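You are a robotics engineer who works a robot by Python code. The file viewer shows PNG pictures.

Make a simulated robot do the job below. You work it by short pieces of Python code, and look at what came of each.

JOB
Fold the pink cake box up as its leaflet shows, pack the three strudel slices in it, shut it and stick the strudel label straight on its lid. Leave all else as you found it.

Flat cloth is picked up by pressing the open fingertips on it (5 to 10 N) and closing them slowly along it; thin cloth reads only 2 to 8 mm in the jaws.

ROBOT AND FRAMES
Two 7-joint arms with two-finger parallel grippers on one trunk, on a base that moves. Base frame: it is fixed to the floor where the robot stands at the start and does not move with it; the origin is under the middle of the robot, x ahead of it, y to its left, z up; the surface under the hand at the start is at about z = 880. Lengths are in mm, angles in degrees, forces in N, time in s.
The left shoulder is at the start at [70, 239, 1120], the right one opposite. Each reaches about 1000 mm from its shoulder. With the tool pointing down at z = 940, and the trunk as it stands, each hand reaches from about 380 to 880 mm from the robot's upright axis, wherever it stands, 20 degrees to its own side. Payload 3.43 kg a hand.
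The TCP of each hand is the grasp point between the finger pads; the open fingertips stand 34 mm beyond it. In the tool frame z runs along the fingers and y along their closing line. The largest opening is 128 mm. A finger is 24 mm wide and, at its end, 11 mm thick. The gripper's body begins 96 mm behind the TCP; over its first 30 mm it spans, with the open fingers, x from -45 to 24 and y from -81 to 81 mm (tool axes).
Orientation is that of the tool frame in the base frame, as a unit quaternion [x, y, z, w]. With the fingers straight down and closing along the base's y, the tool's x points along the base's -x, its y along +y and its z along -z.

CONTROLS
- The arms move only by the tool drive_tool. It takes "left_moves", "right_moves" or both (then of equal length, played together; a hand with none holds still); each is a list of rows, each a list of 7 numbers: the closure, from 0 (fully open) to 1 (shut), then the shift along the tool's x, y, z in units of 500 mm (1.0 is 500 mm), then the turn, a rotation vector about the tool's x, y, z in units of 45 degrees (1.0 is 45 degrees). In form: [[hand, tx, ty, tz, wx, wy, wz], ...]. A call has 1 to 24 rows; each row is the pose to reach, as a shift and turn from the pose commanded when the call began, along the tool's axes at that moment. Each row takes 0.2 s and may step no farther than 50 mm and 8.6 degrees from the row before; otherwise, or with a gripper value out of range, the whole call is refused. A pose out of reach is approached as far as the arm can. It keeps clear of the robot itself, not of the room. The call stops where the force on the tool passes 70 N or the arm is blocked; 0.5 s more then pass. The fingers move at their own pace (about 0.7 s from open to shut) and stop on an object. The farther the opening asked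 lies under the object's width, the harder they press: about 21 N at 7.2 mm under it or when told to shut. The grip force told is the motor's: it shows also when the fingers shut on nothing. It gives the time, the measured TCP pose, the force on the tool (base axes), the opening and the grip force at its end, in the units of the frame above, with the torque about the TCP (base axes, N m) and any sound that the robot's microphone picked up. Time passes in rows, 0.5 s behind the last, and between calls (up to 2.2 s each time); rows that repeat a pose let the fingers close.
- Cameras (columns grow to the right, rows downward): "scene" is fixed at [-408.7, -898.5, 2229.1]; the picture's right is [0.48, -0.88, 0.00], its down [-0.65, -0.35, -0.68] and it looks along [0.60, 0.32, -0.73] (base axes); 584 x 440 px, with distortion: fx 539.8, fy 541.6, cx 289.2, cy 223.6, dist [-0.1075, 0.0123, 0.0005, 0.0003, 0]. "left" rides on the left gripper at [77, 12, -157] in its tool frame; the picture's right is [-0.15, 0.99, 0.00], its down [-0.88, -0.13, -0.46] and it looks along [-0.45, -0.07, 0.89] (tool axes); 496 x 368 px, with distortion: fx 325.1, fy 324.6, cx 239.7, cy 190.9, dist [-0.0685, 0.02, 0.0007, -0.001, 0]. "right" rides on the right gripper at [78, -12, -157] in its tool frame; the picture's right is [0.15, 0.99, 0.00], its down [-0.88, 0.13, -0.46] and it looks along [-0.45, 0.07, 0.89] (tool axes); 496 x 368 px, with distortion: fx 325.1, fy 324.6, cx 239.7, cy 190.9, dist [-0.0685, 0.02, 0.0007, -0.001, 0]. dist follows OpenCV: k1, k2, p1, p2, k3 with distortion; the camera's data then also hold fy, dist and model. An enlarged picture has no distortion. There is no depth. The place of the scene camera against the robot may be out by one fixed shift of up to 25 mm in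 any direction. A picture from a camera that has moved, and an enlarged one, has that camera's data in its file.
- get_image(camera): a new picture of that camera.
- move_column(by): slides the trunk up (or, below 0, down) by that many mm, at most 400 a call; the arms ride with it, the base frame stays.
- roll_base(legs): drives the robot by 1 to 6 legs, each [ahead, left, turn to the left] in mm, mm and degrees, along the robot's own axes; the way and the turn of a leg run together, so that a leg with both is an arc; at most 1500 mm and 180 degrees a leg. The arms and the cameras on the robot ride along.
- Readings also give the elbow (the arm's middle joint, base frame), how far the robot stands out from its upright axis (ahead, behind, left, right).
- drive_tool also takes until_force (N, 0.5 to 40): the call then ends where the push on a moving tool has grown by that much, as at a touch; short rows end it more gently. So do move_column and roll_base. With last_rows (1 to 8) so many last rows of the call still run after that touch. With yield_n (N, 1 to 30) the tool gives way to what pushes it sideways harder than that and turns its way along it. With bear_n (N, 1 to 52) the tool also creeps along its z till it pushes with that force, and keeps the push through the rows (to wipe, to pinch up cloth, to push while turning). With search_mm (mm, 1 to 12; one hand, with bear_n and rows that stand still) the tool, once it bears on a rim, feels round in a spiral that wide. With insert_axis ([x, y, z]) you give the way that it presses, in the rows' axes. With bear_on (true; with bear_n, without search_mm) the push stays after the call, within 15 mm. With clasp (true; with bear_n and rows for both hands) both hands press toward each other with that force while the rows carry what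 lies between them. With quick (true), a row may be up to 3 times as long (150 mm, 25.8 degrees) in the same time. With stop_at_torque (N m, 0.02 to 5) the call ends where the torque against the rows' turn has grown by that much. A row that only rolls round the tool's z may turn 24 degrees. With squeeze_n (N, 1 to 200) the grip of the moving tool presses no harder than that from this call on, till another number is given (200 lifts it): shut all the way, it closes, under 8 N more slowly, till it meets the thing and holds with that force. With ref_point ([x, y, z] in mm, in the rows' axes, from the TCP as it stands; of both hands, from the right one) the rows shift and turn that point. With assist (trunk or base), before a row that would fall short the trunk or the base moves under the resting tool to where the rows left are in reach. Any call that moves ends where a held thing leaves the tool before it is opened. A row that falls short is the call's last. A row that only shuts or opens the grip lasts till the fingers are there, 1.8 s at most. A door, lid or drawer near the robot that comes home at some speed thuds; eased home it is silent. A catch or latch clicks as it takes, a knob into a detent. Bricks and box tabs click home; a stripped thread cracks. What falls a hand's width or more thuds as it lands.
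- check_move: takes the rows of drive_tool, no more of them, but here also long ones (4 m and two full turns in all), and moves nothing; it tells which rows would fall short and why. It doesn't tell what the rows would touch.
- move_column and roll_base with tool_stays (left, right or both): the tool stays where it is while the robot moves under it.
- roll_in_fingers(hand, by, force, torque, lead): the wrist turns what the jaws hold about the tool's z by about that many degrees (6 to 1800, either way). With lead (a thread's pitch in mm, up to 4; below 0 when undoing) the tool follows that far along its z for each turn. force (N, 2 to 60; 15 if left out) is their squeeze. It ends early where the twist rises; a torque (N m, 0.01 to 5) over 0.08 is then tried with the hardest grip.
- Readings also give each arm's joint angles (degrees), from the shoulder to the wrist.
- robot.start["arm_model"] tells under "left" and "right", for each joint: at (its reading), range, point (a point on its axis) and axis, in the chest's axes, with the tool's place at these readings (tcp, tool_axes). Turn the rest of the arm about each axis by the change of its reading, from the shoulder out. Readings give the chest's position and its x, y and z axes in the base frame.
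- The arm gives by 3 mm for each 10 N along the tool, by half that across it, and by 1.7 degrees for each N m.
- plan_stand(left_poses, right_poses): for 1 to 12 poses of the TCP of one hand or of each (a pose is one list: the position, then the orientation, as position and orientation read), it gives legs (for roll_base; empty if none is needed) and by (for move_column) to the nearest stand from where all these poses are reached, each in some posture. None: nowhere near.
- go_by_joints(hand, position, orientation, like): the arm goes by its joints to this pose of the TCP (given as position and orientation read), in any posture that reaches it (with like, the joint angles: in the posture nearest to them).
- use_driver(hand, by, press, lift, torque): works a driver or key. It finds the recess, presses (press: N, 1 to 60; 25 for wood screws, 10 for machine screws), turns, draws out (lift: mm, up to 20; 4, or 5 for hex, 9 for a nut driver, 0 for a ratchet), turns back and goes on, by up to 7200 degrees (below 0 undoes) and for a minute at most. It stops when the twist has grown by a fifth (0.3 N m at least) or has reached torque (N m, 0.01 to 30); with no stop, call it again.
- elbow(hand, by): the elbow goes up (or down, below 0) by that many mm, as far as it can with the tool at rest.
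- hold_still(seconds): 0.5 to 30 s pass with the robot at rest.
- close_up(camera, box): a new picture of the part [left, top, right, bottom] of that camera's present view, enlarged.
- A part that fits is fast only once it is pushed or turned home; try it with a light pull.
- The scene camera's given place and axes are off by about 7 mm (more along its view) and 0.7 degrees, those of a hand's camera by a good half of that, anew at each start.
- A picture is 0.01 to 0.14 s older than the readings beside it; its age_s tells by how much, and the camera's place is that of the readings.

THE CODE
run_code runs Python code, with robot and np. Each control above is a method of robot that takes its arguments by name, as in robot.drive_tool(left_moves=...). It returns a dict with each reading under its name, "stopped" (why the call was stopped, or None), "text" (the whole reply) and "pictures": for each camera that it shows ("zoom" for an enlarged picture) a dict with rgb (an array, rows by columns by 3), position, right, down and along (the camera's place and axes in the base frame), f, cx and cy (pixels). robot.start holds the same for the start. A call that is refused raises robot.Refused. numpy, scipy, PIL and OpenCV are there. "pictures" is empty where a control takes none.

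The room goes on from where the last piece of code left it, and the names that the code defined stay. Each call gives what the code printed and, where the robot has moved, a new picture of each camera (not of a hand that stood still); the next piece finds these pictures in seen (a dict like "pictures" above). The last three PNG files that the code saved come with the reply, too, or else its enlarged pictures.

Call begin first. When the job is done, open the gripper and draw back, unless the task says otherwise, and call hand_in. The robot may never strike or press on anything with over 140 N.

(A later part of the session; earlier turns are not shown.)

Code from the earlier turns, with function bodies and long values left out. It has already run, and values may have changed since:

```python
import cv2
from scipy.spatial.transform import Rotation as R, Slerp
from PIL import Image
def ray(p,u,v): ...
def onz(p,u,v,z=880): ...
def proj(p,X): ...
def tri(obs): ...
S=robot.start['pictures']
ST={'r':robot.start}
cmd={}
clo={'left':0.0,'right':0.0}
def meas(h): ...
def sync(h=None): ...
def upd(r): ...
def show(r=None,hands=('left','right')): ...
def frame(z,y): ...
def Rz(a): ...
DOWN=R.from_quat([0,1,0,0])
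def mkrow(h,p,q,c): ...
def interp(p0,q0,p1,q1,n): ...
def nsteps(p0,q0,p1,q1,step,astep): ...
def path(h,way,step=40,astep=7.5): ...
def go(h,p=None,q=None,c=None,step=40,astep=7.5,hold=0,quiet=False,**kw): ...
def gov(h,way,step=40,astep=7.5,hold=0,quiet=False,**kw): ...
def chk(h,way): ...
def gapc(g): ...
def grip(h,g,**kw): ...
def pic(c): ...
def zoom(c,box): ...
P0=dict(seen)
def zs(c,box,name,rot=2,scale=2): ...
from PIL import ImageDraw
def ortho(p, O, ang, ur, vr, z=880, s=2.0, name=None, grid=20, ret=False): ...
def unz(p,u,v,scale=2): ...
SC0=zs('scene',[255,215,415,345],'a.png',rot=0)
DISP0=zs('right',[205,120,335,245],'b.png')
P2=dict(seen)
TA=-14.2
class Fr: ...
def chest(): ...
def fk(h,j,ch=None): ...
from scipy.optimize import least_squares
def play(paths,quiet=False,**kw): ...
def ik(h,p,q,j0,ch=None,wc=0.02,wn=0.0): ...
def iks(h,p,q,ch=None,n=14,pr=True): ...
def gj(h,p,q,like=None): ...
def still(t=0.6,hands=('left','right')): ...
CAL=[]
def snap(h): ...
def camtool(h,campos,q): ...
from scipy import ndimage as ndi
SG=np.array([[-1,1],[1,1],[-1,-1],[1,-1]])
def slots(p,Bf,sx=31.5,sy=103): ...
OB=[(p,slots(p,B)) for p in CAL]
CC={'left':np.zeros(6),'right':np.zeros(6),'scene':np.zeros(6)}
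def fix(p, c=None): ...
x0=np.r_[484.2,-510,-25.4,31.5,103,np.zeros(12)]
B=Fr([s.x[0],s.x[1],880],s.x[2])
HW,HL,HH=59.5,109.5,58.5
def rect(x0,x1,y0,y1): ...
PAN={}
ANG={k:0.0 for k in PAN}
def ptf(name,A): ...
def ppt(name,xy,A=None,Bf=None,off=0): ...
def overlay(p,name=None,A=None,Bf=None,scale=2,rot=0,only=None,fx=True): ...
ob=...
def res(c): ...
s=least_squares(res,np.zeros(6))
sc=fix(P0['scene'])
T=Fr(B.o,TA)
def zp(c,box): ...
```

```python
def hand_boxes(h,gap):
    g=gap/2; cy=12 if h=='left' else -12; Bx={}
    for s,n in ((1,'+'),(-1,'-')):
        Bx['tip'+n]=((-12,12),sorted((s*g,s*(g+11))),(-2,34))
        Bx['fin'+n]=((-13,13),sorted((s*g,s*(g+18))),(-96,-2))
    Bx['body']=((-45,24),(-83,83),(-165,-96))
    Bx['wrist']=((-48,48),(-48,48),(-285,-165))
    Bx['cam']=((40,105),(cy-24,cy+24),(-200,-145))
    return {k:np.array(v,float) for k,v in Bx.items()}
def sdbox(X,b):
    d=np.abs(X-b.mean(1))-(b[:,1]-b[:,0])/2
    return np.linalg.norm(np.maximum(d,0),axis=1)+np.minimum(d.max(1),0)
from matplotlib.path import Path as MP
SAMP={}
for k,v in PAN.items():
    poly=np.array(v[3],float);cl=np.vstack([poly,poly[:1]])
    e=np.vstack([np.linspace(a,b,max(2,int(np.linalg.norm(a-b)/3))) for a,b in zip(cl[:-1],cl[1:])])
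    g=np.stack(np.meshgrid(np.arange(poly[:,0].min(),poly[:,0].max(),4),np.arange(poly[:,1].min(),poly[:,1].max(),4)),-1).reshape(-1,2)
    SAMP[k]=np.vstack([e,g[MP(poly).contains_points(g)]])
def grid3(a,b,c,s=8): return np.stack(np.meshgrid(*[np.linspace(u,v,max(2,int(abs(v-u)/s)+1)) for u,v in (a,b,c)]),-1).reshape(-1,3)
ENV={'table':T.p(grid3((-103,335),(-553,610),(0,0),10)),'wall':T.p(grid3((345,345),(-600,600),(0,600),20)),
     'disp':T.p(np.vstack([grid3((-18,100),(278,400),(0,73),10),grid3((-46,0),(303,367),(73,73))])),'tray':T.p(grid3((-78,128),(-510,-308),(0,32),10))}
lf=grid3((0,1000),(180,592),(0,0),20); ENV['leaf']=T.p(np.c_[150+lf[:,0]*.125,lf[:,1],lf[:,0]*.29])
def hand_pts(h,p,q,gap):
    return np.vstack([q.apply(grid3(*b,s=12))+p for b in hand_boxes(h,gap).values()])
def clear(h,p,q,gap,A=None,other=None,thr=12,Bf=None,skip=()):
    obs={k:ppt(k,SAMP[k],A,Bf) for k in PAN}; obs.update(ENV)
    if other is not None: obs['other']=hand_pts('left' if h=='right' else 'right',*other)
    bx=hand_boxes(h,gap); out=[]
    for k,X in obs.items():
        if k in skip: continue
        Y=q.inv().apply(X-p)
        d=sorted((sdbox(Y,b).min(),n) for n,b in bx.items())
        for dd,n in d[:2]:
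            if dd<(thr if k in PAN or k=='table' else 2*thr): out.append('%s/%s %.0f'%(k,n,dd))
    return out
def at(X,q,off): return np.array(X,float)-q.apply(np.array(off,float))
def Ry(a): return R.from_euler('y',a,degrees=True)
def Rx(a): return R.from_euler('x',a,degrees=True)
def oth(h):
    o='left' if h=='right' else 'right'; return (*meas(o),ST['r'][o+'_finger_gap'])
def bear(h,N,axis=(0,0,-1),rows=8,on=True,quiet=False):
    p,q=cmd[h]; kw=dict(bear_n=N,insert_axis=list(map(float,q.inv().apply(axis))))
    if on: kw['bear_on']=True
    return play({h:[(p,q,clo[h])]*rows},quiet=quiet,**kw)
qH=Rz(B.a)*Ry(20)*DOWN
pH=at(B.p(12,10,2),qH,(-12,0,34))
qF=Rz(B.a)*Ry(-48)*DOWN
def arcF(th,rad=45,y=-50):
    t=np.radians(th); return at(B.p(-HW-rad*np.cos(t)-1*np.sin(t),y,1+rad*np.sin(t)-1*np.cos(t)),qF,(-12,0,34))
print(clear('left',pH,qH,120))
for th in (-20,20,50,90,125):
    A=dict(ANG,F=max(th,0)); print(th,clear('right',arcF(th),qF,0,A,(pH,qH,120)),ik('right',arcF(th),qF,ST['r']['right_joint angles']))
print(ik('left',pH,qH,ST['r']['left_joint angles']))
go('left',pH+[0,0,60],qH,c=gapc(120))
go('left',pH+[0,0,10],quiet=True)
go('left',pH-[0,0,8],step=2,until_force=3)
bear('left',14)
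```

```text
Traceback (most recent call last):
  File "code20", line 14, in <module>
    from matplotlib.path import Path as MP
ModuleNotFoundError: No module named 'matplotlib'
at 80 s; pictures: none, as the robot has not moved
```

```python
SAMP={}
for k,v in PAN.items():
    poly=np.array(v[3],float);cl=np.vstack([poly,poly[:1]])
    e=np.vstack([np.linspace(a,b,max(2,int(np.linalg.norm(a-b)/3))) for a,b in zip(cl[:-1],cl[1:])])
    g=np.stack(np.meshgrid(np.arange(poly[:,0].min(),poly[:,0].max(),4),np.arange(poly[:,1].min(),poly[:,1].max(),4)),-1).reshape(-1,2)
    SAMP[k]=np.vstack([e,g[[cv2.pointPolygonTest(poly.astype(np.float32),(float(a),float(b)),False)>0 for a,b in g]]])
def grid3(a,b,c,s=8): return np.stack(np.meshgrid(*[np.linspace(u,v,max(2,int(abs(v-u)/s)+1)) if u!=v else [u] for u,v in (a,b,c)]),-1).reshape(-1,3).astype(float)
ENV={'table':T.p(grid3((-103,335),(-553,610),(0,0),8)),'wall':T.p(grid3((345,345),(-600,600),(0,600),20)),
     'disp':T.p(np.vstack([grid3((-18,100),(278,400),(0,73),10),grid3((-46,0),(303,367),(73,73))])),'tray':T.p(grid3((-78,128),(-510,-308),(0,32),10))}
lf=grid3((0,1000),(180,592),(0,0),20); ENV['leaf']=T.p(np.c_[150+lf[:,0]*.125,lf[:,1],lf[:,0]*.29])
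def hand_pts(h,p,q,gap):
    return np.vstack([q.apply(grid3(*b,s=12))+p for b in hand_boxes(h,gap).values()])
def clear(h,p,q,gap,A=None,other=None,thr=12,Bf=None,skip=()):
    obs={k:ppt(k,SAMP[k],A,Bf) for k in PAN}; obs.update(ENV)
    if other is not None: obs['other']=hand_pts('left' if h=='right' else 'right',*other)
    bx=hand_boxes(h,gap); out=[]
    for k,X in obs.items():
        if k in skip: continue
        Y=q.inv().apply(X-p)
        d=sorted((sdbox(Y,b).min(),n) for n,b in bx.items())
        for dd,n in d[:2]:
            if dd<(thr if k in PAN or k=='table' else 2*thr): out.append('%s/%s %.0f'%(k,n,dd))
    return out
def at(X,q,off): return np.array(X,float)-q.apply(np.array(off,float))
def Ry(a): return R.from_euler('y',a,degrees=True)
def Rx(a): return R.from_euler('x',a,degrees=True)
def oth(h):
    o='left' if h=='right' else 'right'; return (*meas(o),ST['r'][o+'_finger_gap'])
def bear(h,N,axis=(0,0,-1),rows=8,on=True,quiet=False):
    p,q=cmd[h]; kw=dict(bear_n=N,insert_axis=list(map(float,q.inv().apply(axis))))
    if on: kw['bear_on']=True
    return play({h:[(p,q,clo[h])]*rows},quiet=quiet,**kw)
qH=Rz(B.a)*Ry(20)*DOWN
pH=at(B.p(12,10,2),qH,(-12,0,34))
qF=Rz(B.a)*Ry(-48)*DOWN
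def arcF(th,rad=45,y=-50):
    t=np.radians(th); return at(B.p(-HW-rad*np.cos(t)-1*np.sin(t),y,1+rad*np.sin(t)-1*np.cos(t)),qF,(-12,0,34))
print(clear('left',pH,qH,120))
for th in (-20,20,50,90,125):
    A=dict(ANG,F=max(th,0)); print(th,clear('right',arcF(th),qF,0,A,(pH,qH,120)),ik('right',arcF(th),qF,ST['r']['right_joint angles']))
print(ik('left',pH,qH,ST['r']['left_joint angles']))
go('left',pH+[0,0,60],qH,c=gapc(120))
go('left',pH+[0,0,10],quiet=True)
go('left',pH-[0,0,8],step=2,until_force=3)
bear('left',14)
```

```text
['base/tip- 1', 'base/tip+ 1', 'table/tip+ 2', 'table/tip- 2']
-20 ['F/tip+ 1', 'F/tip- 1'] (array([  85.5,   -7.8, -132.1,  124.3, -140.5,  103.8,  -23.5]), np.float64(0.028159683449797083), np.float64(11.198218436286965))
20 ['F/tip+ -4', 'F/tip- -4'] (array([  90.2,   -8.7, -130.6,  127.4, -136.2,  103.2,  -21.8]), np.float64(0.02867679831367631), np.float64(11.833902815887612))
50 ['F/tip- 1', 'F/tip+ 1'] (array([  93.4,   -7.4, -129.2,  128.1, -134.8,  101.4,  -23.2]), np.float64(0.027481481300493216), np.float64(13.589174517490974))
90 ['F/tip+ 2', 'F/tip- 2'] (array([  95. ,   -3.9, -128. ,  126.7, -135.7,   98.7,  -27.9]), np.float64(0.024569845063407484), np.float64(16.32742248192477))
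125 ['F/tip- 1', 'F/tip+ 1'] (array([  93.6,   -0.6, -127.5,  123.8, -138.6,   96.8,  -32.8]), np.float64(0.022459794114901677), np.float64(18.169022527987067))
(array([  84.8,    9.9, -103.4,   68.6,  -74.9,   88.5, -134. ]), np.float64(0.011922471108845286), np.float64(26.498058541618065))
t=81.9 stop=None
  L p=[ 503.3 -503.6  977.6] z=[-0.314  0.147 -0.938] y=[ 0.428  0.904 -0.001] F=[-0.3  0.5  0.2] T=[0.01, -0.03, 0.02] gap=119.9 gf=0.1
  left joints allow a turn about the tool's z of: [40.0, -320.0]
t=84.9 stop=stopped in row 7 (left hand): the force on the tool changed by as much as was asked; the commanded pose now lies on the row's line, as far along as the tool got
  L p=[ 505.  -504.1  919.4] z=[-0.312  0.147 -0.939] y=[ 0.426  0.905 -0.   ] F=[0.4 0.5 0.5] T=[0.06, 0.0, 0.04] gap=119.9 gf=0.1
  left joints allow a turn about the tool's z of: [40.0, -310.0] | stopped in row 7 (left hand): the force on the tool changed by as much as was asked; the commanded pose now lies on the row's line, as far along as the tool got
t=86.6 stop=None
  L p=[ 505.2 -503.6  919.2] z=[-0.312  0.149 -0.939] y=[0.428 0.904 0.001] F=[-1.7  0.9 13.3] T=[0.03, 0.09, -0.05] gap=119.9 gf=0.0
  left joints allow a turn about the tool's z of: [30.0, -310.0]
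at 87 s; pictures: scene, left
```

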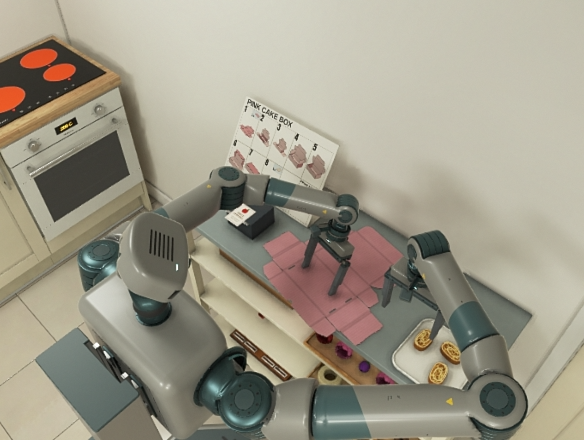

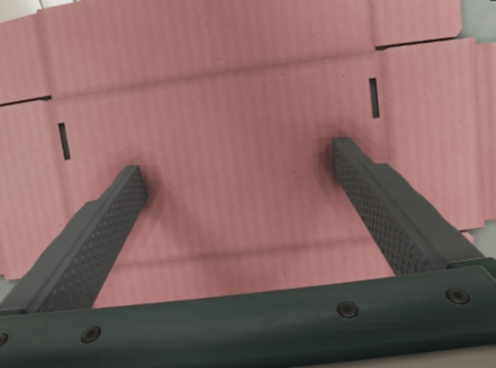

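```python
qF=Rz(B.a)*Ry(-42)*DOWN
def tipF(x,z,y=-55): return at(B.p(x,y,z),qF,(-12,0,34))
way=[(tipF(-130,110,-170),qF,1.0),(tipF(-140,40),qF),(tipF(-140,-17),qF),(tipF(-107,-17),qF)]
for w in way: print(clear('right',w[0],w[1],0,ANG,oth('right')))
r=chk('right',way)
if 'every row is in reach' in r['text']:
    gov('right',way[:2]); gov('right',way[2:],step=10,until_force=3); print(ST['r']['right_joint angles']); show()
```

```text
[]
[]
[]
['F/tip+ 4', 'F/tip- 4']
right hand would fall short: row 1, 2, 3 (row 1: joint 4 at its end (1 is at the shoulder); short by 132.0 mm and 21.0 degrees; another posture of the arm reaches the last pose; with assist the robot looks for a place from which the rows are in reach)
at 87 s; pictures: scene
```

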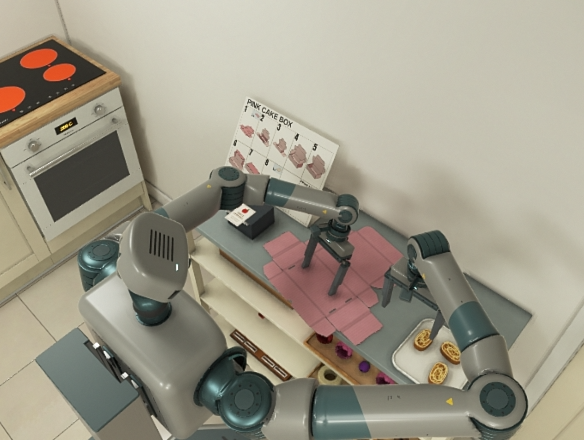

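```python
def roll(*legs,**kw):
    r=upd(robot.roll_base(legs=[list(map(float,l)) for l in legs],**kw)); sync(); show(r); print(ST['r']['robot x, y, heading']); return r
def hold(h,p,q,gap,N=14,up=40):
    go(h,p+[0,0,up],q,c=gapc(gap),quiet=True)
    go(h,p+[0,0,7],quiet=True)
    go(h,p-[0,0,8],step=2,until_force=3,quiet=True)
    return bear(h,N)
sync('left'); go('left',cmd['left'][0]+[0,0,60],quiet=True)
roll([-130,0,0])
hold('left',pH,qH,120)
way=[(tipF(-110,110,-170),qF,1.0),(tipF(-140,40),qF),(tipF(-140,-17),qF),(tipF(-107,-17),qF)]
r=chk('right',way)
if 'every row is in reach' in r['text']:
    gov('right',way[:2]); gov('right',way[2:],step=10,until_force=3); print(ST['r']['right_joint angles']); show()
```

```text
t=89.6 stop=None
  L p=[ 379.4 -471.2  972.3] z=[-0.312  0.149 -0.939] y=[0.428 0.904 0.001] F=[-1.  -1.  -0.4] T=[-0.01, 0.03, 0.0] gap=119.9 gf=0.0
  R p=[ 217.6 -786.1 1139.1] z=[ 0.006  0.001 -1.   ] y=[0.246 0.969 0.003] F=[-0.3  1.   0.4] T=[0.02, 0.02, -0.05] gap=128.1 gf=0.1
[-224.7, -355.5, -14.3]
t=91.4 stop=None
  L p=[ 488.6 -500.5  961.6] z=[-0.31   0.148 -0.939] y=[0.428 0.904 0.002] F=[-0.6 -0.8  0.3] T=[0.02, -0.02, -0.02] gap=119.9 gf=0.0
  left hand out of reach, approached as far as the arm can: row 4 (row 4: the arm is stretched; short by 18.0 mm and 0.0 degrees) | left joints allow a turn about the tool's z of: [0.0, -340.0]
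t=92.0 stop=None
  L p=[ 489.2 -500.7  958.6] z=[-0.31   0.148 -0.939] y=[0.428 0.904 0.002] F=[0.  0.2 0.8] T=[0.01, 0.01, -0.02] gap=119.9 gf=0.0
  left hand out of reach, approached as far as the arm can: row 1 (row 1: the arm is stretched; short by 37.0 mm and 0.0 degrees) | left joints allow a turn about the tool's z of: [0.0, -340.0]
t=93.8 stop=None
  L p=[ 487.6 -500.6  944.3] z=[-0.31   0.146 -0.939] y=[ 0.426  0.905 -0.   ] F=[ 0.  -0.1 -0.3] T=[0.02, -0.01, 0.02] gap=119.9 gf=0.1
  left hand out of reach, approached as far as the arm can: row 2 (row 2: the arm is stretched; short by 0.0 mm and 0.0 degrees) | left joints allow a turn about the tool's z of: [0.0, -30.0]
every row is in reach
t=98.5 stop=None
  R p=[ 306.8 -482.7  939.8] z=[ 0.606 -0.285 -0.743] y=[0.426 0.905 0.001] F=[-0.6  0.5 -0.1] T=[0.02, 0.0, -0.01] gap=0.0 gf=16.6
  right joints allow a turn about the tool's z of: [250.0, -140.0]
t=103.3 stop=None
  R p=[ 336.7 -494.9  881.7] z=[ 0.606 -0.285 -0.743] y=[0.426 0.905 0.001] F=[ 0.3  0.1 -0.2] T=[0.0, 0.0, 0.03] gap=0.0 gf=16.6
  right joints allow a turn about the tool's z of: [250.0, -150.0]
[84.8, 7.1, -117.4, 113.1, -141.8, 91.9, -51.3]
t=103.3 stop=None
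  L p=[ 489.1 -500.   931.1] z=[-0.31   0.146 -0.939] y=[ 0.426  0.905 -0.   ] F=[0.5 0.1 0.3] T=[0.02, 0.01, 0.0] gap=119.9 gf=0.1
  R p=[ 336.7 -494.9  881.7] z=[ 0.606 -0.285 -0.743] y=[0.426 0.905 0.001] F=[ 0.3  0.1 -0.2] T=[0.0, 0.0, 0.03] gap=0.0 gf=16.6
at 103 s; pictures: scene, right, left
```

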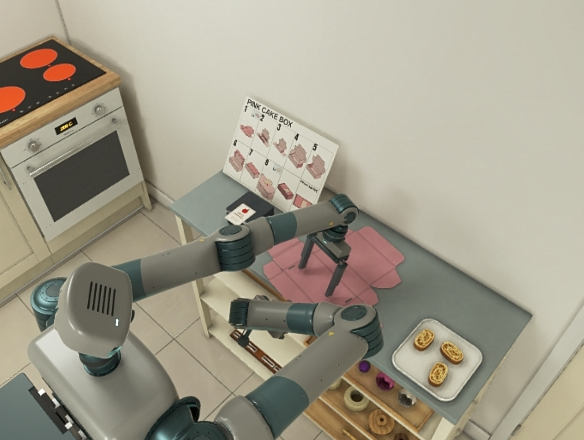

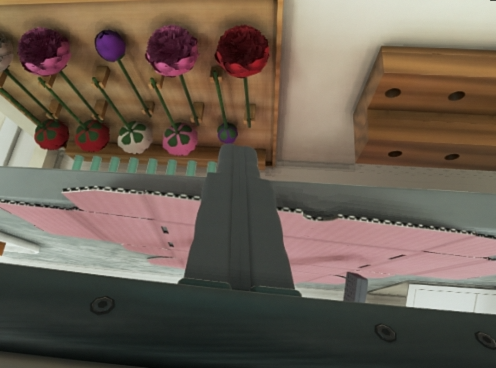

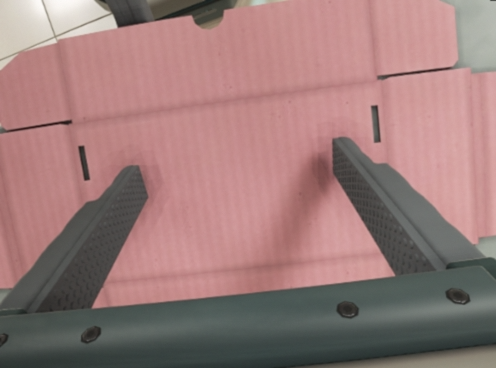

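```python
class Abort(Exception): pass
def must(r):
    if r['bad']: raise Abort(r['text'][-400:])
    return r
def hold(h,p,q,gap,N=14,up=40):
    must(go(h,p+[0,0,up],q,c=gapc(gap),quiet=True))
    must(go(h,p+[0,0,7],quiet=True))
    r=go(h,p-[0,0,8],step=2,until_force=3,quiet=True)
    if not r['stopped']: raise Abort('no touch')
    return bear(h,N)
qH=Rz(B.a)*Ry(6)*DOWN
pH=at(B.p(15,22,2),qH,(-12,0,34))
for th in (90,125):
    A=dict(ANG,F=th); print(th,clear('right',arcF(th,y=-55),qF,0,A,(pH,qH,120)))
print(ik('left',pH,qH,ST['r']['left_joint angles']))
sync('left')
hold('left',pH,qH,120,up=25); print(ST['r']['left_joint angles'])
```

```text
90 ['F/tip- 2', 'F/tip+ 2']
125 ['F/tip+ 2', 'F/tip- 2']
(array([  84.8,    5.2,  -98.4,   48.7,  -85. ,   85. , -147.8]), np.float64(0.02020898376672335), np.float64(24.162396143549017))
t=109.5 stop=None
  L p=[ 499.8 -489.7  918.6] z=[-0.085  0.042 -0.996] y=[0.428 0.904 0.001] F=[-2.   2.5 15.3] T=[0.09, -0.04, 0.03] gap=119.7 gf=0.1
  left joints allow a turn about the tool's z of: [20.0, -340.0]
[72.8, 5.2, -67.9, 52.1, -113.3, 99.4, -148.5]
at 109 s; pictures: scene, left
```

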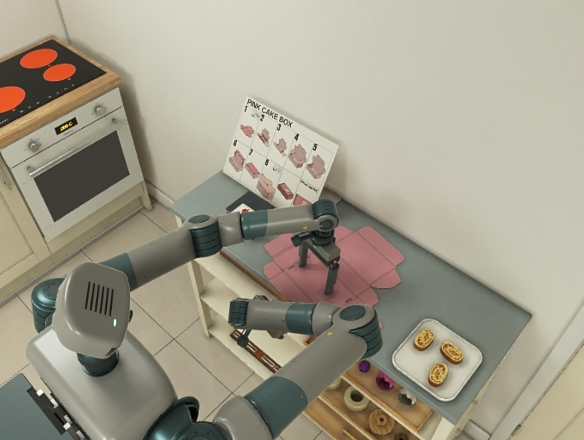

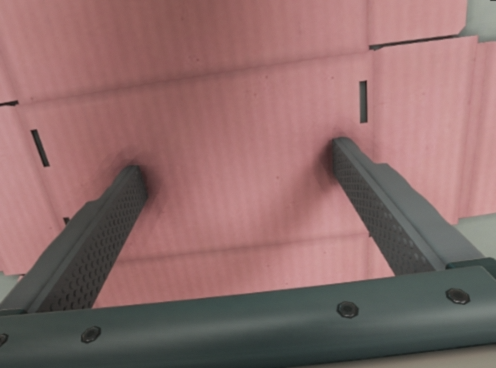

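```python
def force(h,t=0.6):
    r=upd(robot.hold_still(seconds=t)); return B.iv(r[h+'_ft_force'])
for ths in ([-5,10,25],[35,45,60],[70,80,90]):
    r=gov('right',[(arcF(t,y=-55),) for t in ths],step=6,until_force=10,quiet=True)
    print(ths[-1],r['stopped'],force('right',1.0),B.iv(ST['r']['left_ft_force']))
    if r['stopped']: break
overlay(snap('left'),'a.png',dict(ANG,F=90))
```

```text
25 None [-2.4  0.5 -3.6] [-2.  -0.7 15. ]
60 None [-4.7 -0.1 -2.7] [ 1.2 -1.9 13.9]
90 None [-4.4 -0.3  0.5] [ 1.5 -0.8 13.9]
at 118 s; pictures: scene, right, a.png
```

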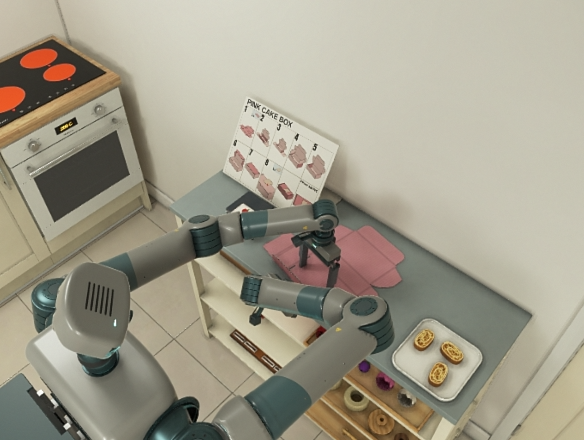

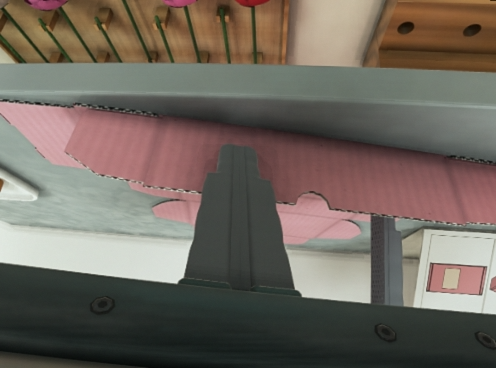

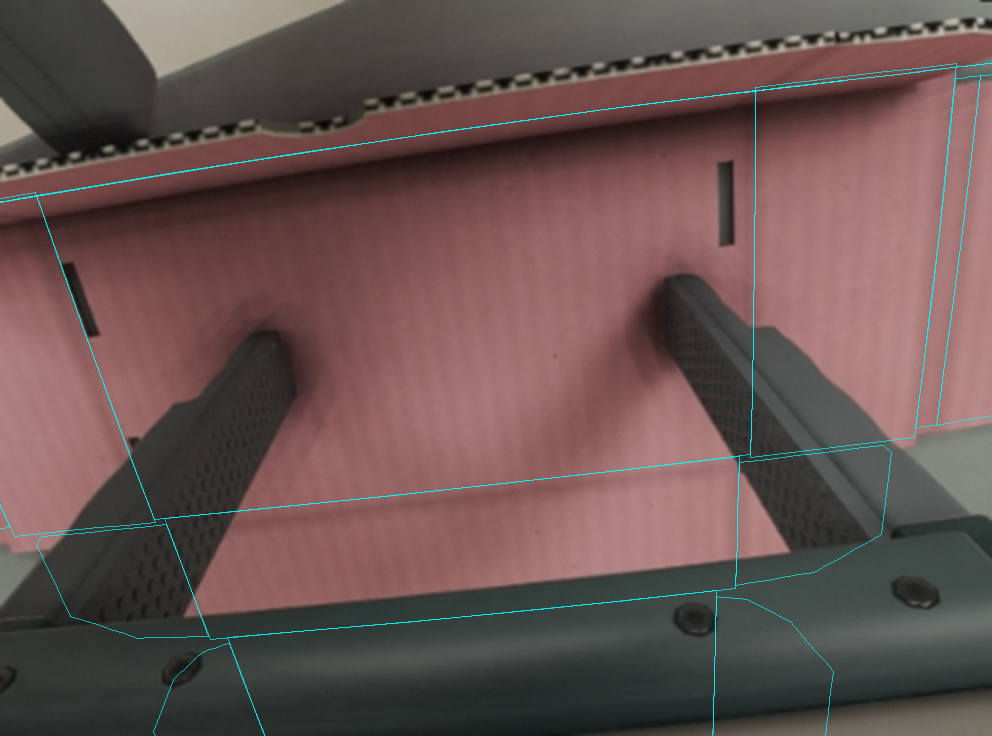

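```python
show()
pl=snap('left'); pr=snap('right')
def fit(obs,keys=(),pose=True,A=None,prior=0.02,pr=True):
    # obs: (picture,u,v,panel,x,y[,off])
    global B
    A=dict(ANG if A is None else A)
    ob=[(fix(o[0]),)+tuple(o[1:]) for o in obs]
    def un(x):
        Bf=Fr([x[0],x[1],880],x[2]) if pose else B
        A2=dict(A); A2.update(zip(keys,x[3:])); return Bf,A2
    x0=np.r_[B.o[:2],B.a,[A[k] for k in keys]]
    def f(x):
        Bf,A2=un(x); e=[]
        for o in ob:
            X=ppt(o[3],o[4:6],A2,Bf,o[6] if len(o)>6 else 0)[0]; c,w=ray(o[0],o[1],o[2]); e+=list(np.cross(X-c,w))
        return np.r_[e,(x-x0)*prior]
    s=least_squares(f,x0); Bf,A2=un(s.x)
    if pr: print('pose T',T.inv(Bf.o),'ang %.1f'%(Bf.a-TA),{k:round(A2[k],1) for k in keys},'res',np.linalg.norm(s.fun[:3*len(ob)].reshape(-1,3),axis=1))
    return Bf,A2
def o2(p,u,v,*a,s=2): return (p,(u+.5)/s-.5,(v+.5)/s-.5)+a
Bf,A=fit([o2(pl,726,203,'base',-31.35,102.65,1),o2(pl,81,300,'base',-31.35,-102.65,1),o2(pl,366,105,'F',-118,10.5),o2(pl,258,125,'F',-118,-10.5),o2(pr,592,401,'F',-118,-10.5),o2(pr,656,417,'F',-118,10.5)],['F'],A=dict(ANG,F=80))
print(B.inv(Bf.o),Bf.a-B.a,B.inv(meas('left')[0]),B.inv(pH))
overlay(pl,'a.png',A,Bf);overlay(zp('scene',[250,195,420,350]),'b.png',A,Bf)
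```

```text
t=118.1 stop=None
  L p=[ 500.7 -491.   918.4] z=[-0.084  0.037 -0.996] y=[ 0.42   0.907 -0.002] F=[ 1.  -1.4 13.9] T=[0.04, -0.21, 0.3] gap=119.6 gf=0.0
  R p=[ 377.  -513.1  945.6] z=[ 0.605 -0.283 -0.744] y=[0.426 0.905 0.002] F=[-4.1  1.6  0.5] T=[0.06, 0.05, 0.02] gap=0.0 gf=16.2
pose T [ 3.6 -3.4  0. ] ang -10.3 {'F': np.float64(78.4)} res [0.6 0.4 0.5 1.9 2.  0.9]
[ 4.2 -2.6  0. ] 0.8625994865834805 [ 4.1 20.4 38.4] [ 6.6 22.  37.1]
at 118 s; pictures: a.png, b.png
```

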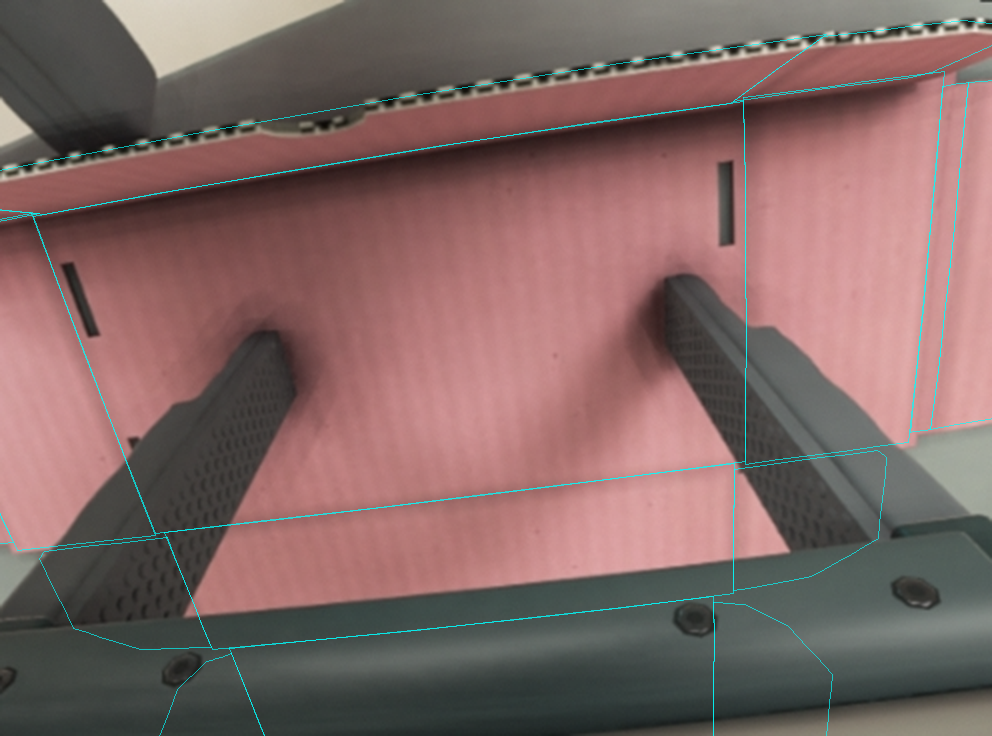

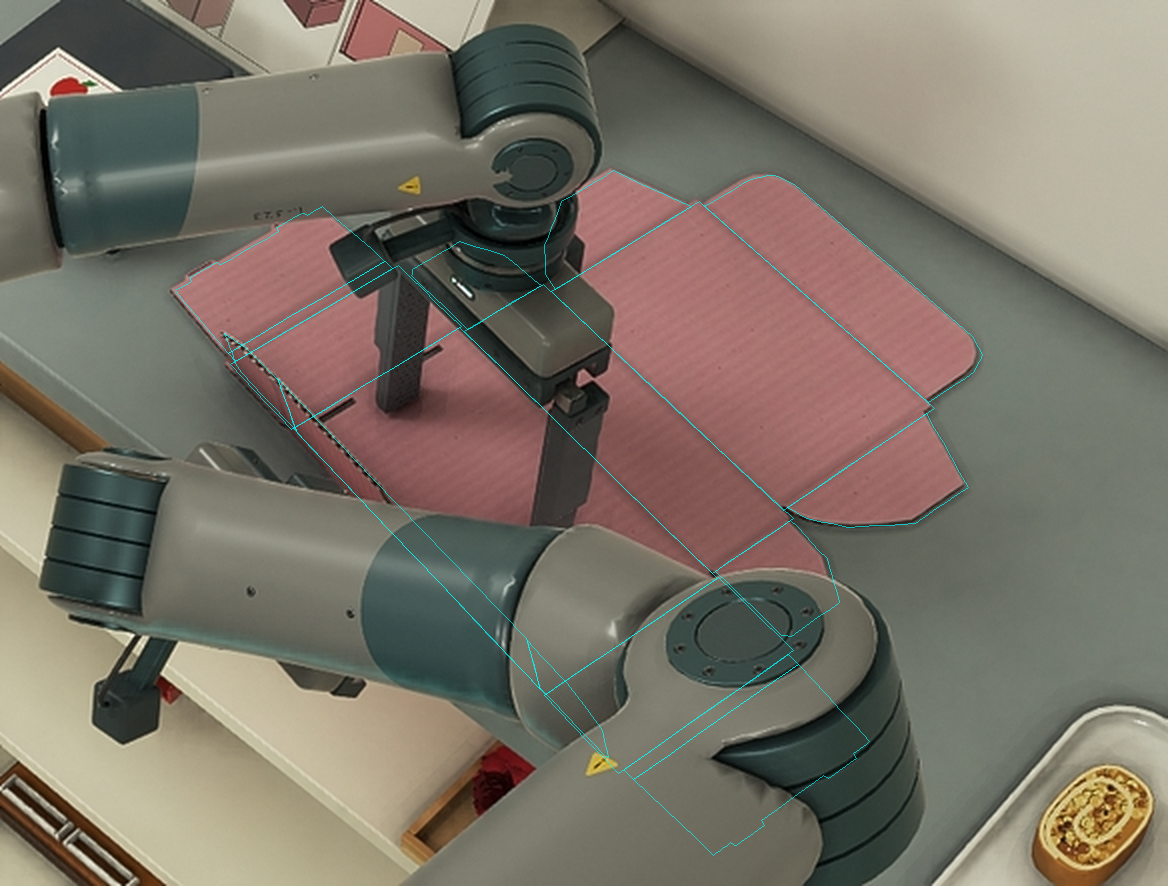

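```python
B=Bf
r=gov('right',[(arcF(t,y=-53),) for t in (92,102,112,122)],step=6,until_force=10,quiet=True)
print(r['stopped'],force('right',1.0),B.iv(ST['r']['left_ft_force']))
pl1=snap('left')
r=gov('right',[(arcF(t,y=-53),) for t in (110,90,70)]+[(tipF(-125,55),)],step=8,quiet=True)
print(force('right',1.0)); pl2=snap('left')
Image.fromarray(np.hstack([np.array(overlay(pl1,None,dict(ANG,F=115),scale=1.5)),np.array(overlay(pl2,None,dict(ANG,F=90),scale=1.5))])).save('a.png')
overlay(zp('scene',[250,195,420,350]),'b.png',dict(ANG,F=90))
```

```text
None [-4.  -0.2  2.8] [ 1.2 -0.4 13.7]
[-1.3  0.5  0. ]
at 125 s; pictures: scene, right, a.png, b.png
```

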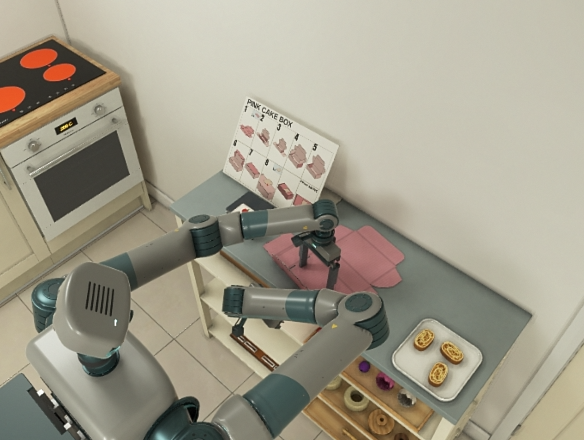

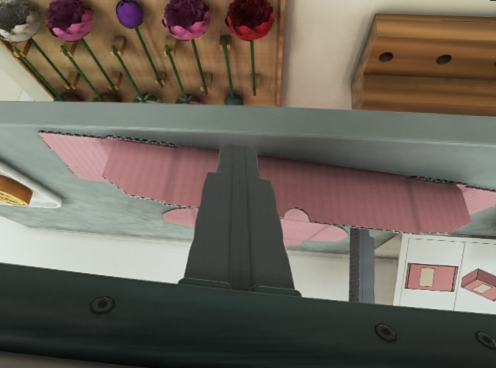

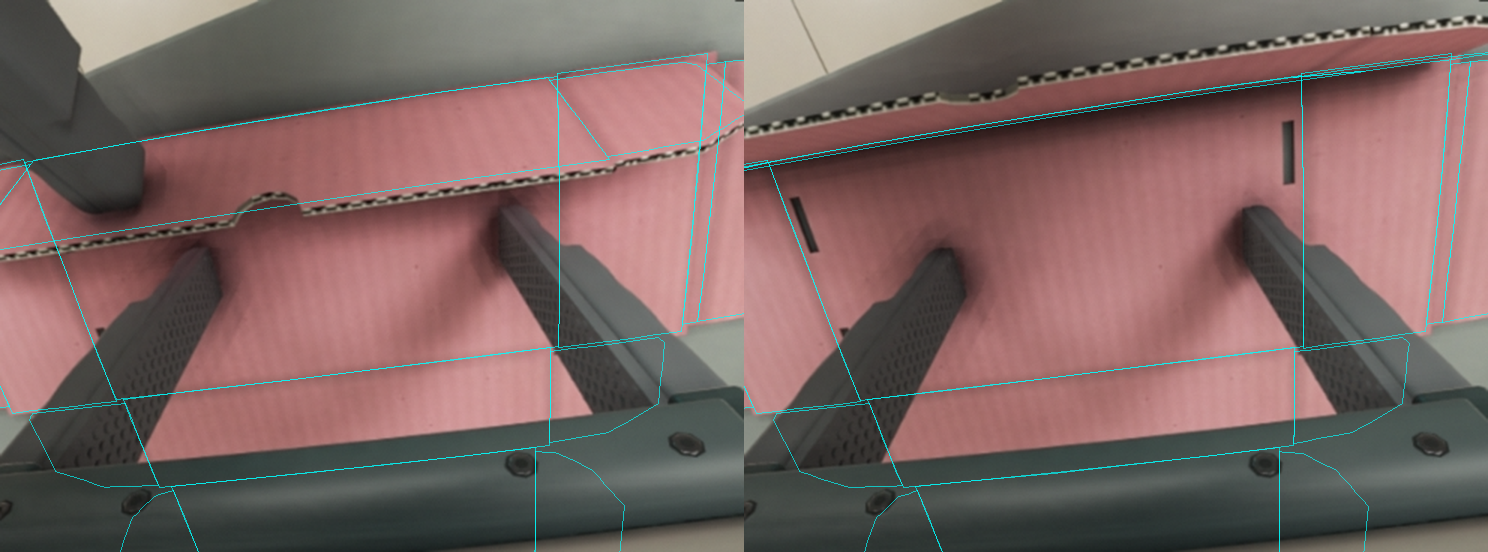

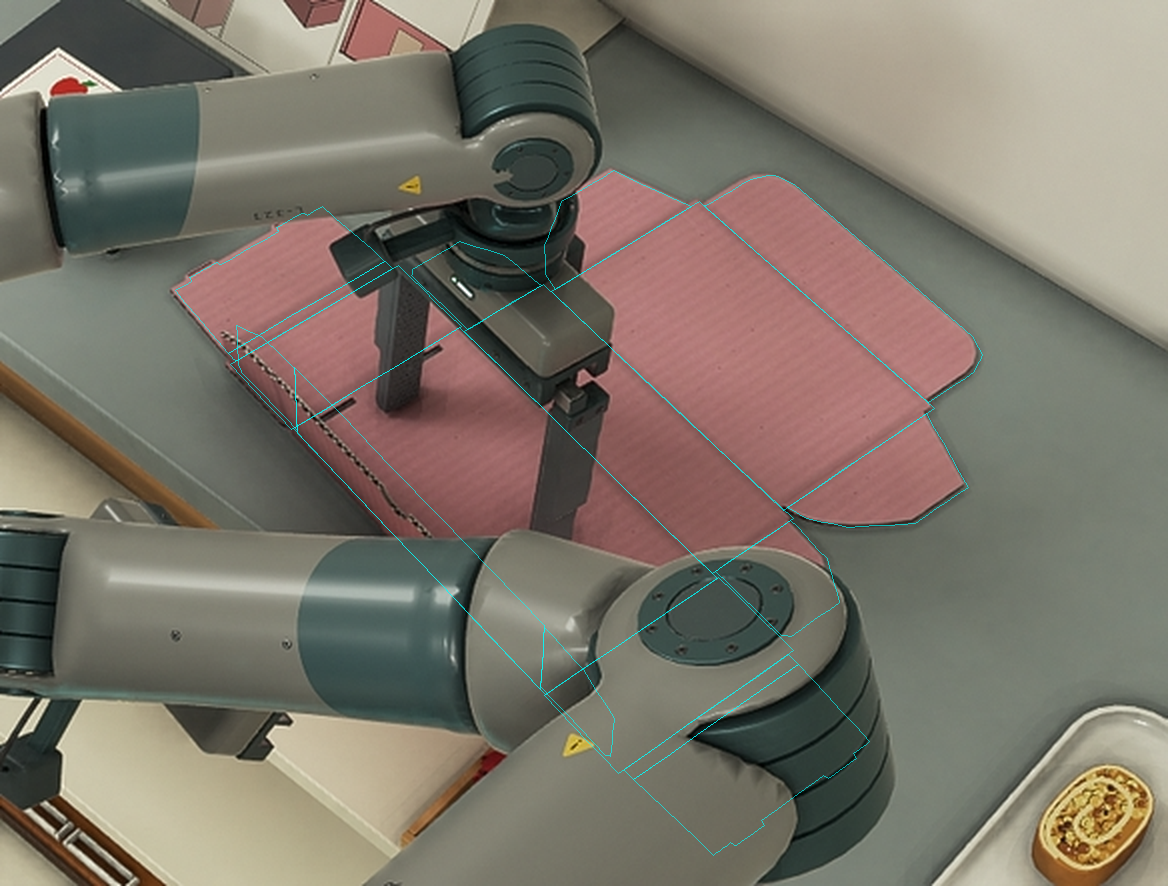

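```python
_=fit([o2(pl1,303,213,'F',-118,10.5,s=1.5),o2(pl1,236,223,'F',-118,-10.5,s=1.5),o2(pl1,615,171,'F',-118,105.5,s=1.5)],['F'],pose=False,A=dict(ANG,F=115))
_=fit([o2(pl2,1019-744,82,'F',-118,10.5,s=1.5),o2(pl2,938-744,96,'F',-118,-10.5,s=1.5)],['F'],pose=False,A=dict(ANG,F=80))
r=gov('right',[(arcF(70,y=-53),)],step=15,quiet=True)
r=gov('right',[(arcF(t,y=-53),) for t in (85,100,112,122,132)],step=6,until_force=10,quiet=True)
print(r['stopped'],force('right',1.0),B.iv(ST['r']['left_ft_force']))
pl1=snap('left')
r=gov('right',[(arcF(t,y=-53),) for t in (120,105,90,70)]+[(tipF(-125,55),)],step=8,quiet=True)
print(force('right',1.0)); pl2=snap('left')
Image.fromarray(np.hstack([np.array(overlay(pl1,None,dict(ANG,F=130),scale=1.5)),np.array(overlay(pl2,None,dict(ANG,F=90),scale=1.5))])).save('a.png')
overlay(zp('scene',[250,195,420,350]),'b.png',dict(ANG,F=90))
```

```text
pose T [ 3.6 -3.4  0. ] ang -10.3 {'F': np.float64(118.8)} res [0.3 0.4 2.3]
pose T [ 3.6 -3.4  0. ] ang -10.3 {'F': np.float64(79.7)} res [0.5 1.6]
None [-3.6 -0.7  3.9] [ 1.4 -0.5 12.9]
[ 0.3 -0.3 -0.7]
at 135 s; pictures: scene, a.png, b.png
```

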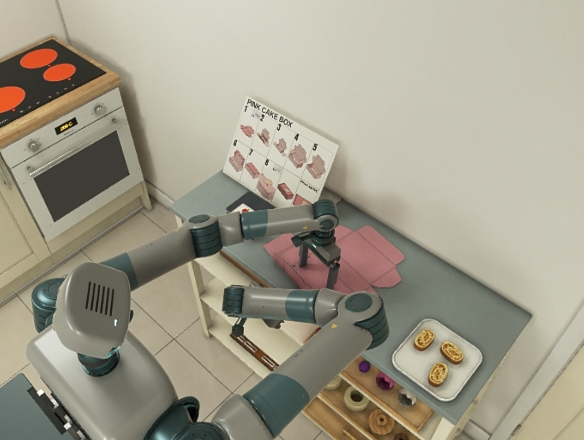

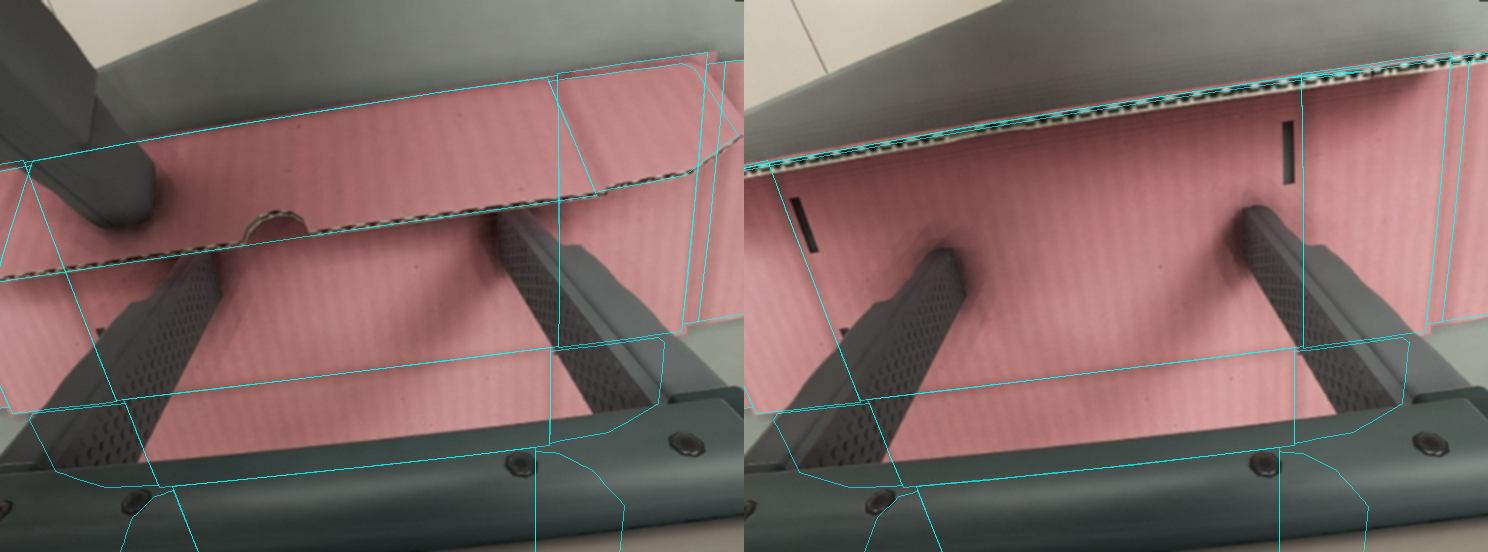

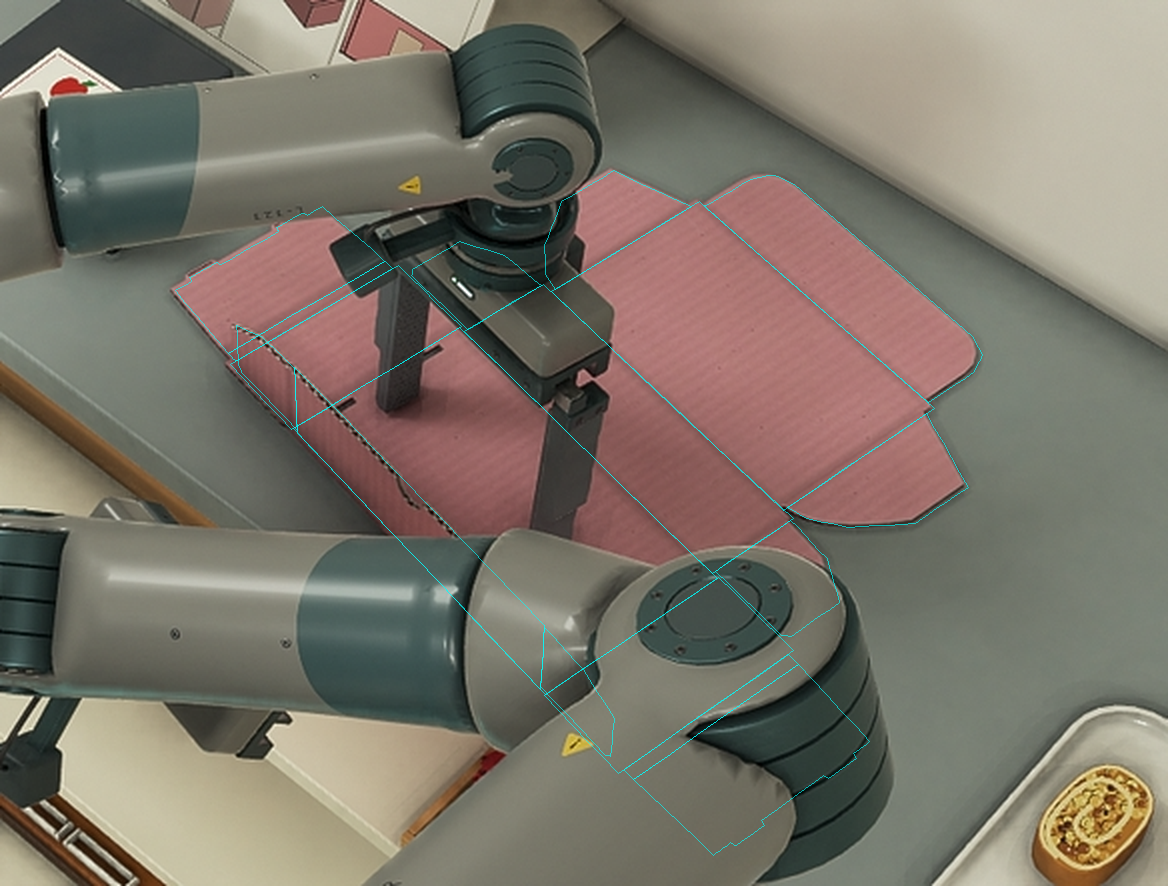

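```python
ANG['F']=90.5
def qside(tilt,yaw,side='R',Bf=None):
    # fingers point from the side toward the box middle, camera on top; tilt from vertical; yaw>0 swings the wrist toward the lid side
    Bf=Bf or B; s=1 if side=='R' else -1
    t=np.radians(tilt);y=np.radians(yaw)
    hz=np.array([-np.sin(y),s*np.cos(y),0]); z=hz*np.sin(t)+np.array([0,0,-np.cos(t)]); x=hz*np.cos(t)+np.array([0,0,np.sin(t)])
    return Bf.q(z,np.cross(z,x))
def support(q,n,gap=0):
    # corner of the shut fingertips that leads in direction n (world)
    nl=q.inv().apply(n); return np.array([12*np.tanh(nl[0]*6),9.5*np.tanh(nl[1]*6),34 if nl[2]>-0.05 else 34])
qK=qside(60,12)
def arcK(th,rad=46,y=-90,q=None):
    q=q or qK; t=np.radians(th); n=B.v([-np.sin(t),0,np.cos(t)])
    c=B.p(HW+rad*np.cos(t),y,1+rad*np.sin(t))-n
    tipc=c-n*(abs(q.inv().apply(n)[0])*12+abs(q.inv().apply(n)[1])*10)
    return at(tipc,q,(0,0,34))
qH=Rz(B.a)*Ry(-43)*DOWN
pH=at(B.p(2,-5,2),qH,(12,0,34))
cp,cA=chest(); ch=(cp+T.v([160,0,-40]),cA)
print('hold',clear('left',pH,qH,120,dict(ANG,K=130)),ik('left',pH,qH,[90,20,-100,100,-90,80,-100],ch))
j=ST['r']['right_joint angles']
for th in (30,45,60,90,110,130):
    A=dict(ANG,K=th); p=arcK(th); print(th,B.inv(p+qK.apply([0,0,34])),clear('right',p,qK,0,A,(pH,qH,120)))
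    iks('right',p,qK,ch,n=6) if th in (30,130) else None
qP=Rz(B.a+90)*DOWN; pP=at(B.p(-HW,40,25),qP,(0,0,34))
def about(p,q,c,axis,deg):
    Q=R.from_rotvec(np.radians(deg)*np.array(axis,float)); return c+Q.apply(p-c),Q*q
p2,q2=about(pP,qP,B.p(-HW,0,0),B.v([0,-1,0]),30)
print(ik('left',pP,qP,[90,20,-100,100,-90,80,-50],ch),ik('left',p2,q2,[90,20,-100,100,-90,80,-50],ch))
```

```text
hold ['base/tip+ 2', 'base/tip- 2', 'F/fin- 4', 'F/fin+ 4', 'lid/body -2', 'tuck/body -6', 'dR/body 11', 'table/tip- 2', 'table/tip+ 3'] (array([  88.2,   20.2, -111.9,  128.1, -148. ,   84.9,  -71.4]), np.float64(0.023315859216646508), np.float64(15.876859510392649))
30 [107.1 -90.   10.6] ['K/tip- -5', 'K/tip+ -0', 'lid/tip+ 1', 'lid/tip- 2', 'eKR/fin- -8', 'eKR/tip- -5', 'dR/fin+ -7', 'dR/tip+ -3', 'table/tip- 1', 'table/tip+ 2']
right [ 58.8  39.7 -66.1  79.8 -57.5  60.4 -73.1] margin 55 elbow [ 176.2 -960.1 1048.1]
right [ 50.3  35.4 -49.2  79.8 110.4 -69.3 111.8] margin 46 elbow [ 170.2 -935.3 1001.5]
right [ 49.5  34.8 -47.6  79.8 -70.8  70.3 -67.8] margin 45 elbow [ 169.9 -932.1  997. ]
45 [103.4 -90.   22.1] ['K/tip- -3', 'K/tip+ 5', 'lid/tip- 2', 'lid/tip+ 4', 'eKR/fin- -5', 'eKR/tip- -3', 'dR/fin+ -3', 'dR/tip- -1']
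60 [ 96.1 -90.   33. ] ['K/tip- -1', 'K/tip+ 9', 'lid/tip- 1', 'lid/tip+ 8', 'eKR/fin- -1', 'eKR/tip- 0', 'dR/fin- -1', 'dR/tip- -1']
90 [ 71.5 -90.   47. ] ['K/tip- 1', 'K/tip+ 11', 'lid/tip- 1', 'lid/tip+ 11', 'eKR/fin- 2', 'eKR/tip- 4', 'dR/fin- 0', 'dR/tip- 2']
110 [ 55.6 -90.   48.5] ['K/tip- 0', 'K/tip+ 10', 'lid/tip- 4', 'eKR/tip- 3', 'eKR/fin- 6', 'dR/tip- 7', 'dR/fin- 10']
130 [ 40.8 -90.   45.4] ['K/tip- 1', 'K/tip+ 9', 'lid/tip- 8', 'eKR/tip- 4', 'eKR/fin- 11', 'dR/tip- 11']
right [ 52.5  44.4 -57.5  97.4 113.4 -58.9 120.8] margin 47 elbow [ 133.8 -979.6 1033.3]
right [ 53.5  44.9 -59.2  97.4 -65.6  57.9 -59.7] margin 47 elbow [ 134.5 -982.2 1038.7]
right [ 59.   46.8 -68.   97.4 -60.3  53.1 -62.6] margin 47 elbow [ 138.8 -992.5 1065.6]
(array([  95.2,   26. , -103.4,  113.3,  -90.1,   78.1,  -13.5]), np.float64(0.0037646722287206563), np.float64(30.65139926690793)) (array([  91.1,   28.2, -108. ,  138.2, -132.1,   84.8,   15.4]), np.float64(0.030461632038203387), np.float64(5.810942941646516))
at 135 s; pictures: none, as the robot has not moved
```

```python
def rel(h,d,fr=None,**kw):
    d=np.array(d,float) if fr is None else fr.v(d)
    return go(h,cmd[h][0]+d,**kw)
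def column(by,**kw):
    r=upd(robot.move_column(by=by,**kw)); sync(); return r
sync()
must(gov('right',[(tipF(-125,110),),(T.p(-140,-300,200),Rz(TA)*Ry(-10)*DOWN)],quiet=True))
must(rel('left',[0,0,130],quiet=True))
must(go('left',B.p(-120,40,190),qP,c=gapc(45),quiet=True))
column(-40)
roll([120,0,0])
must(go('left',pP+[0,0,55],qP,quiet=True))
qK=qside(60,6)
must(go('right',B.p(60,-260,170),qside(30,6),quiet=True))
print(ST['r']['left_joint angles'],ST['r']['right_joint angles'])
overlay(snap('left'),'a.png');overlay(snap('right'),'b.png')
```

```text
t=146.5 stop=None
  L p=[ 514.2 -452.3 1023.7] z=[-0.011  0.007 -1.   ] y=[-0.904  0.428  0.013] F=[-0.1 -0.1 -0.7] T=[0.02, 0.0, -0.01] gap=44.6 gf=0.0
  R p=[ 393.5 -794.5 1040.2] z=[ 0.171 -0.043 -0.984] y=[ 0.243  0.97  -0.   ] F=[-0.4  0.2  0.2] T=[0.02, -0.06, 0.01] gap=0.0 gf=17.1
[-108.7, -384.7, -14.2]
[85.6, 25.9, -81.2, 107.0, -92.1, 97.8, -19.9] [101.9, 53.8, -100.6, 98.3, -62.1, 66.6, -46.9]
at 152 s; pictures: scene, right, left, a.png, b.png
```

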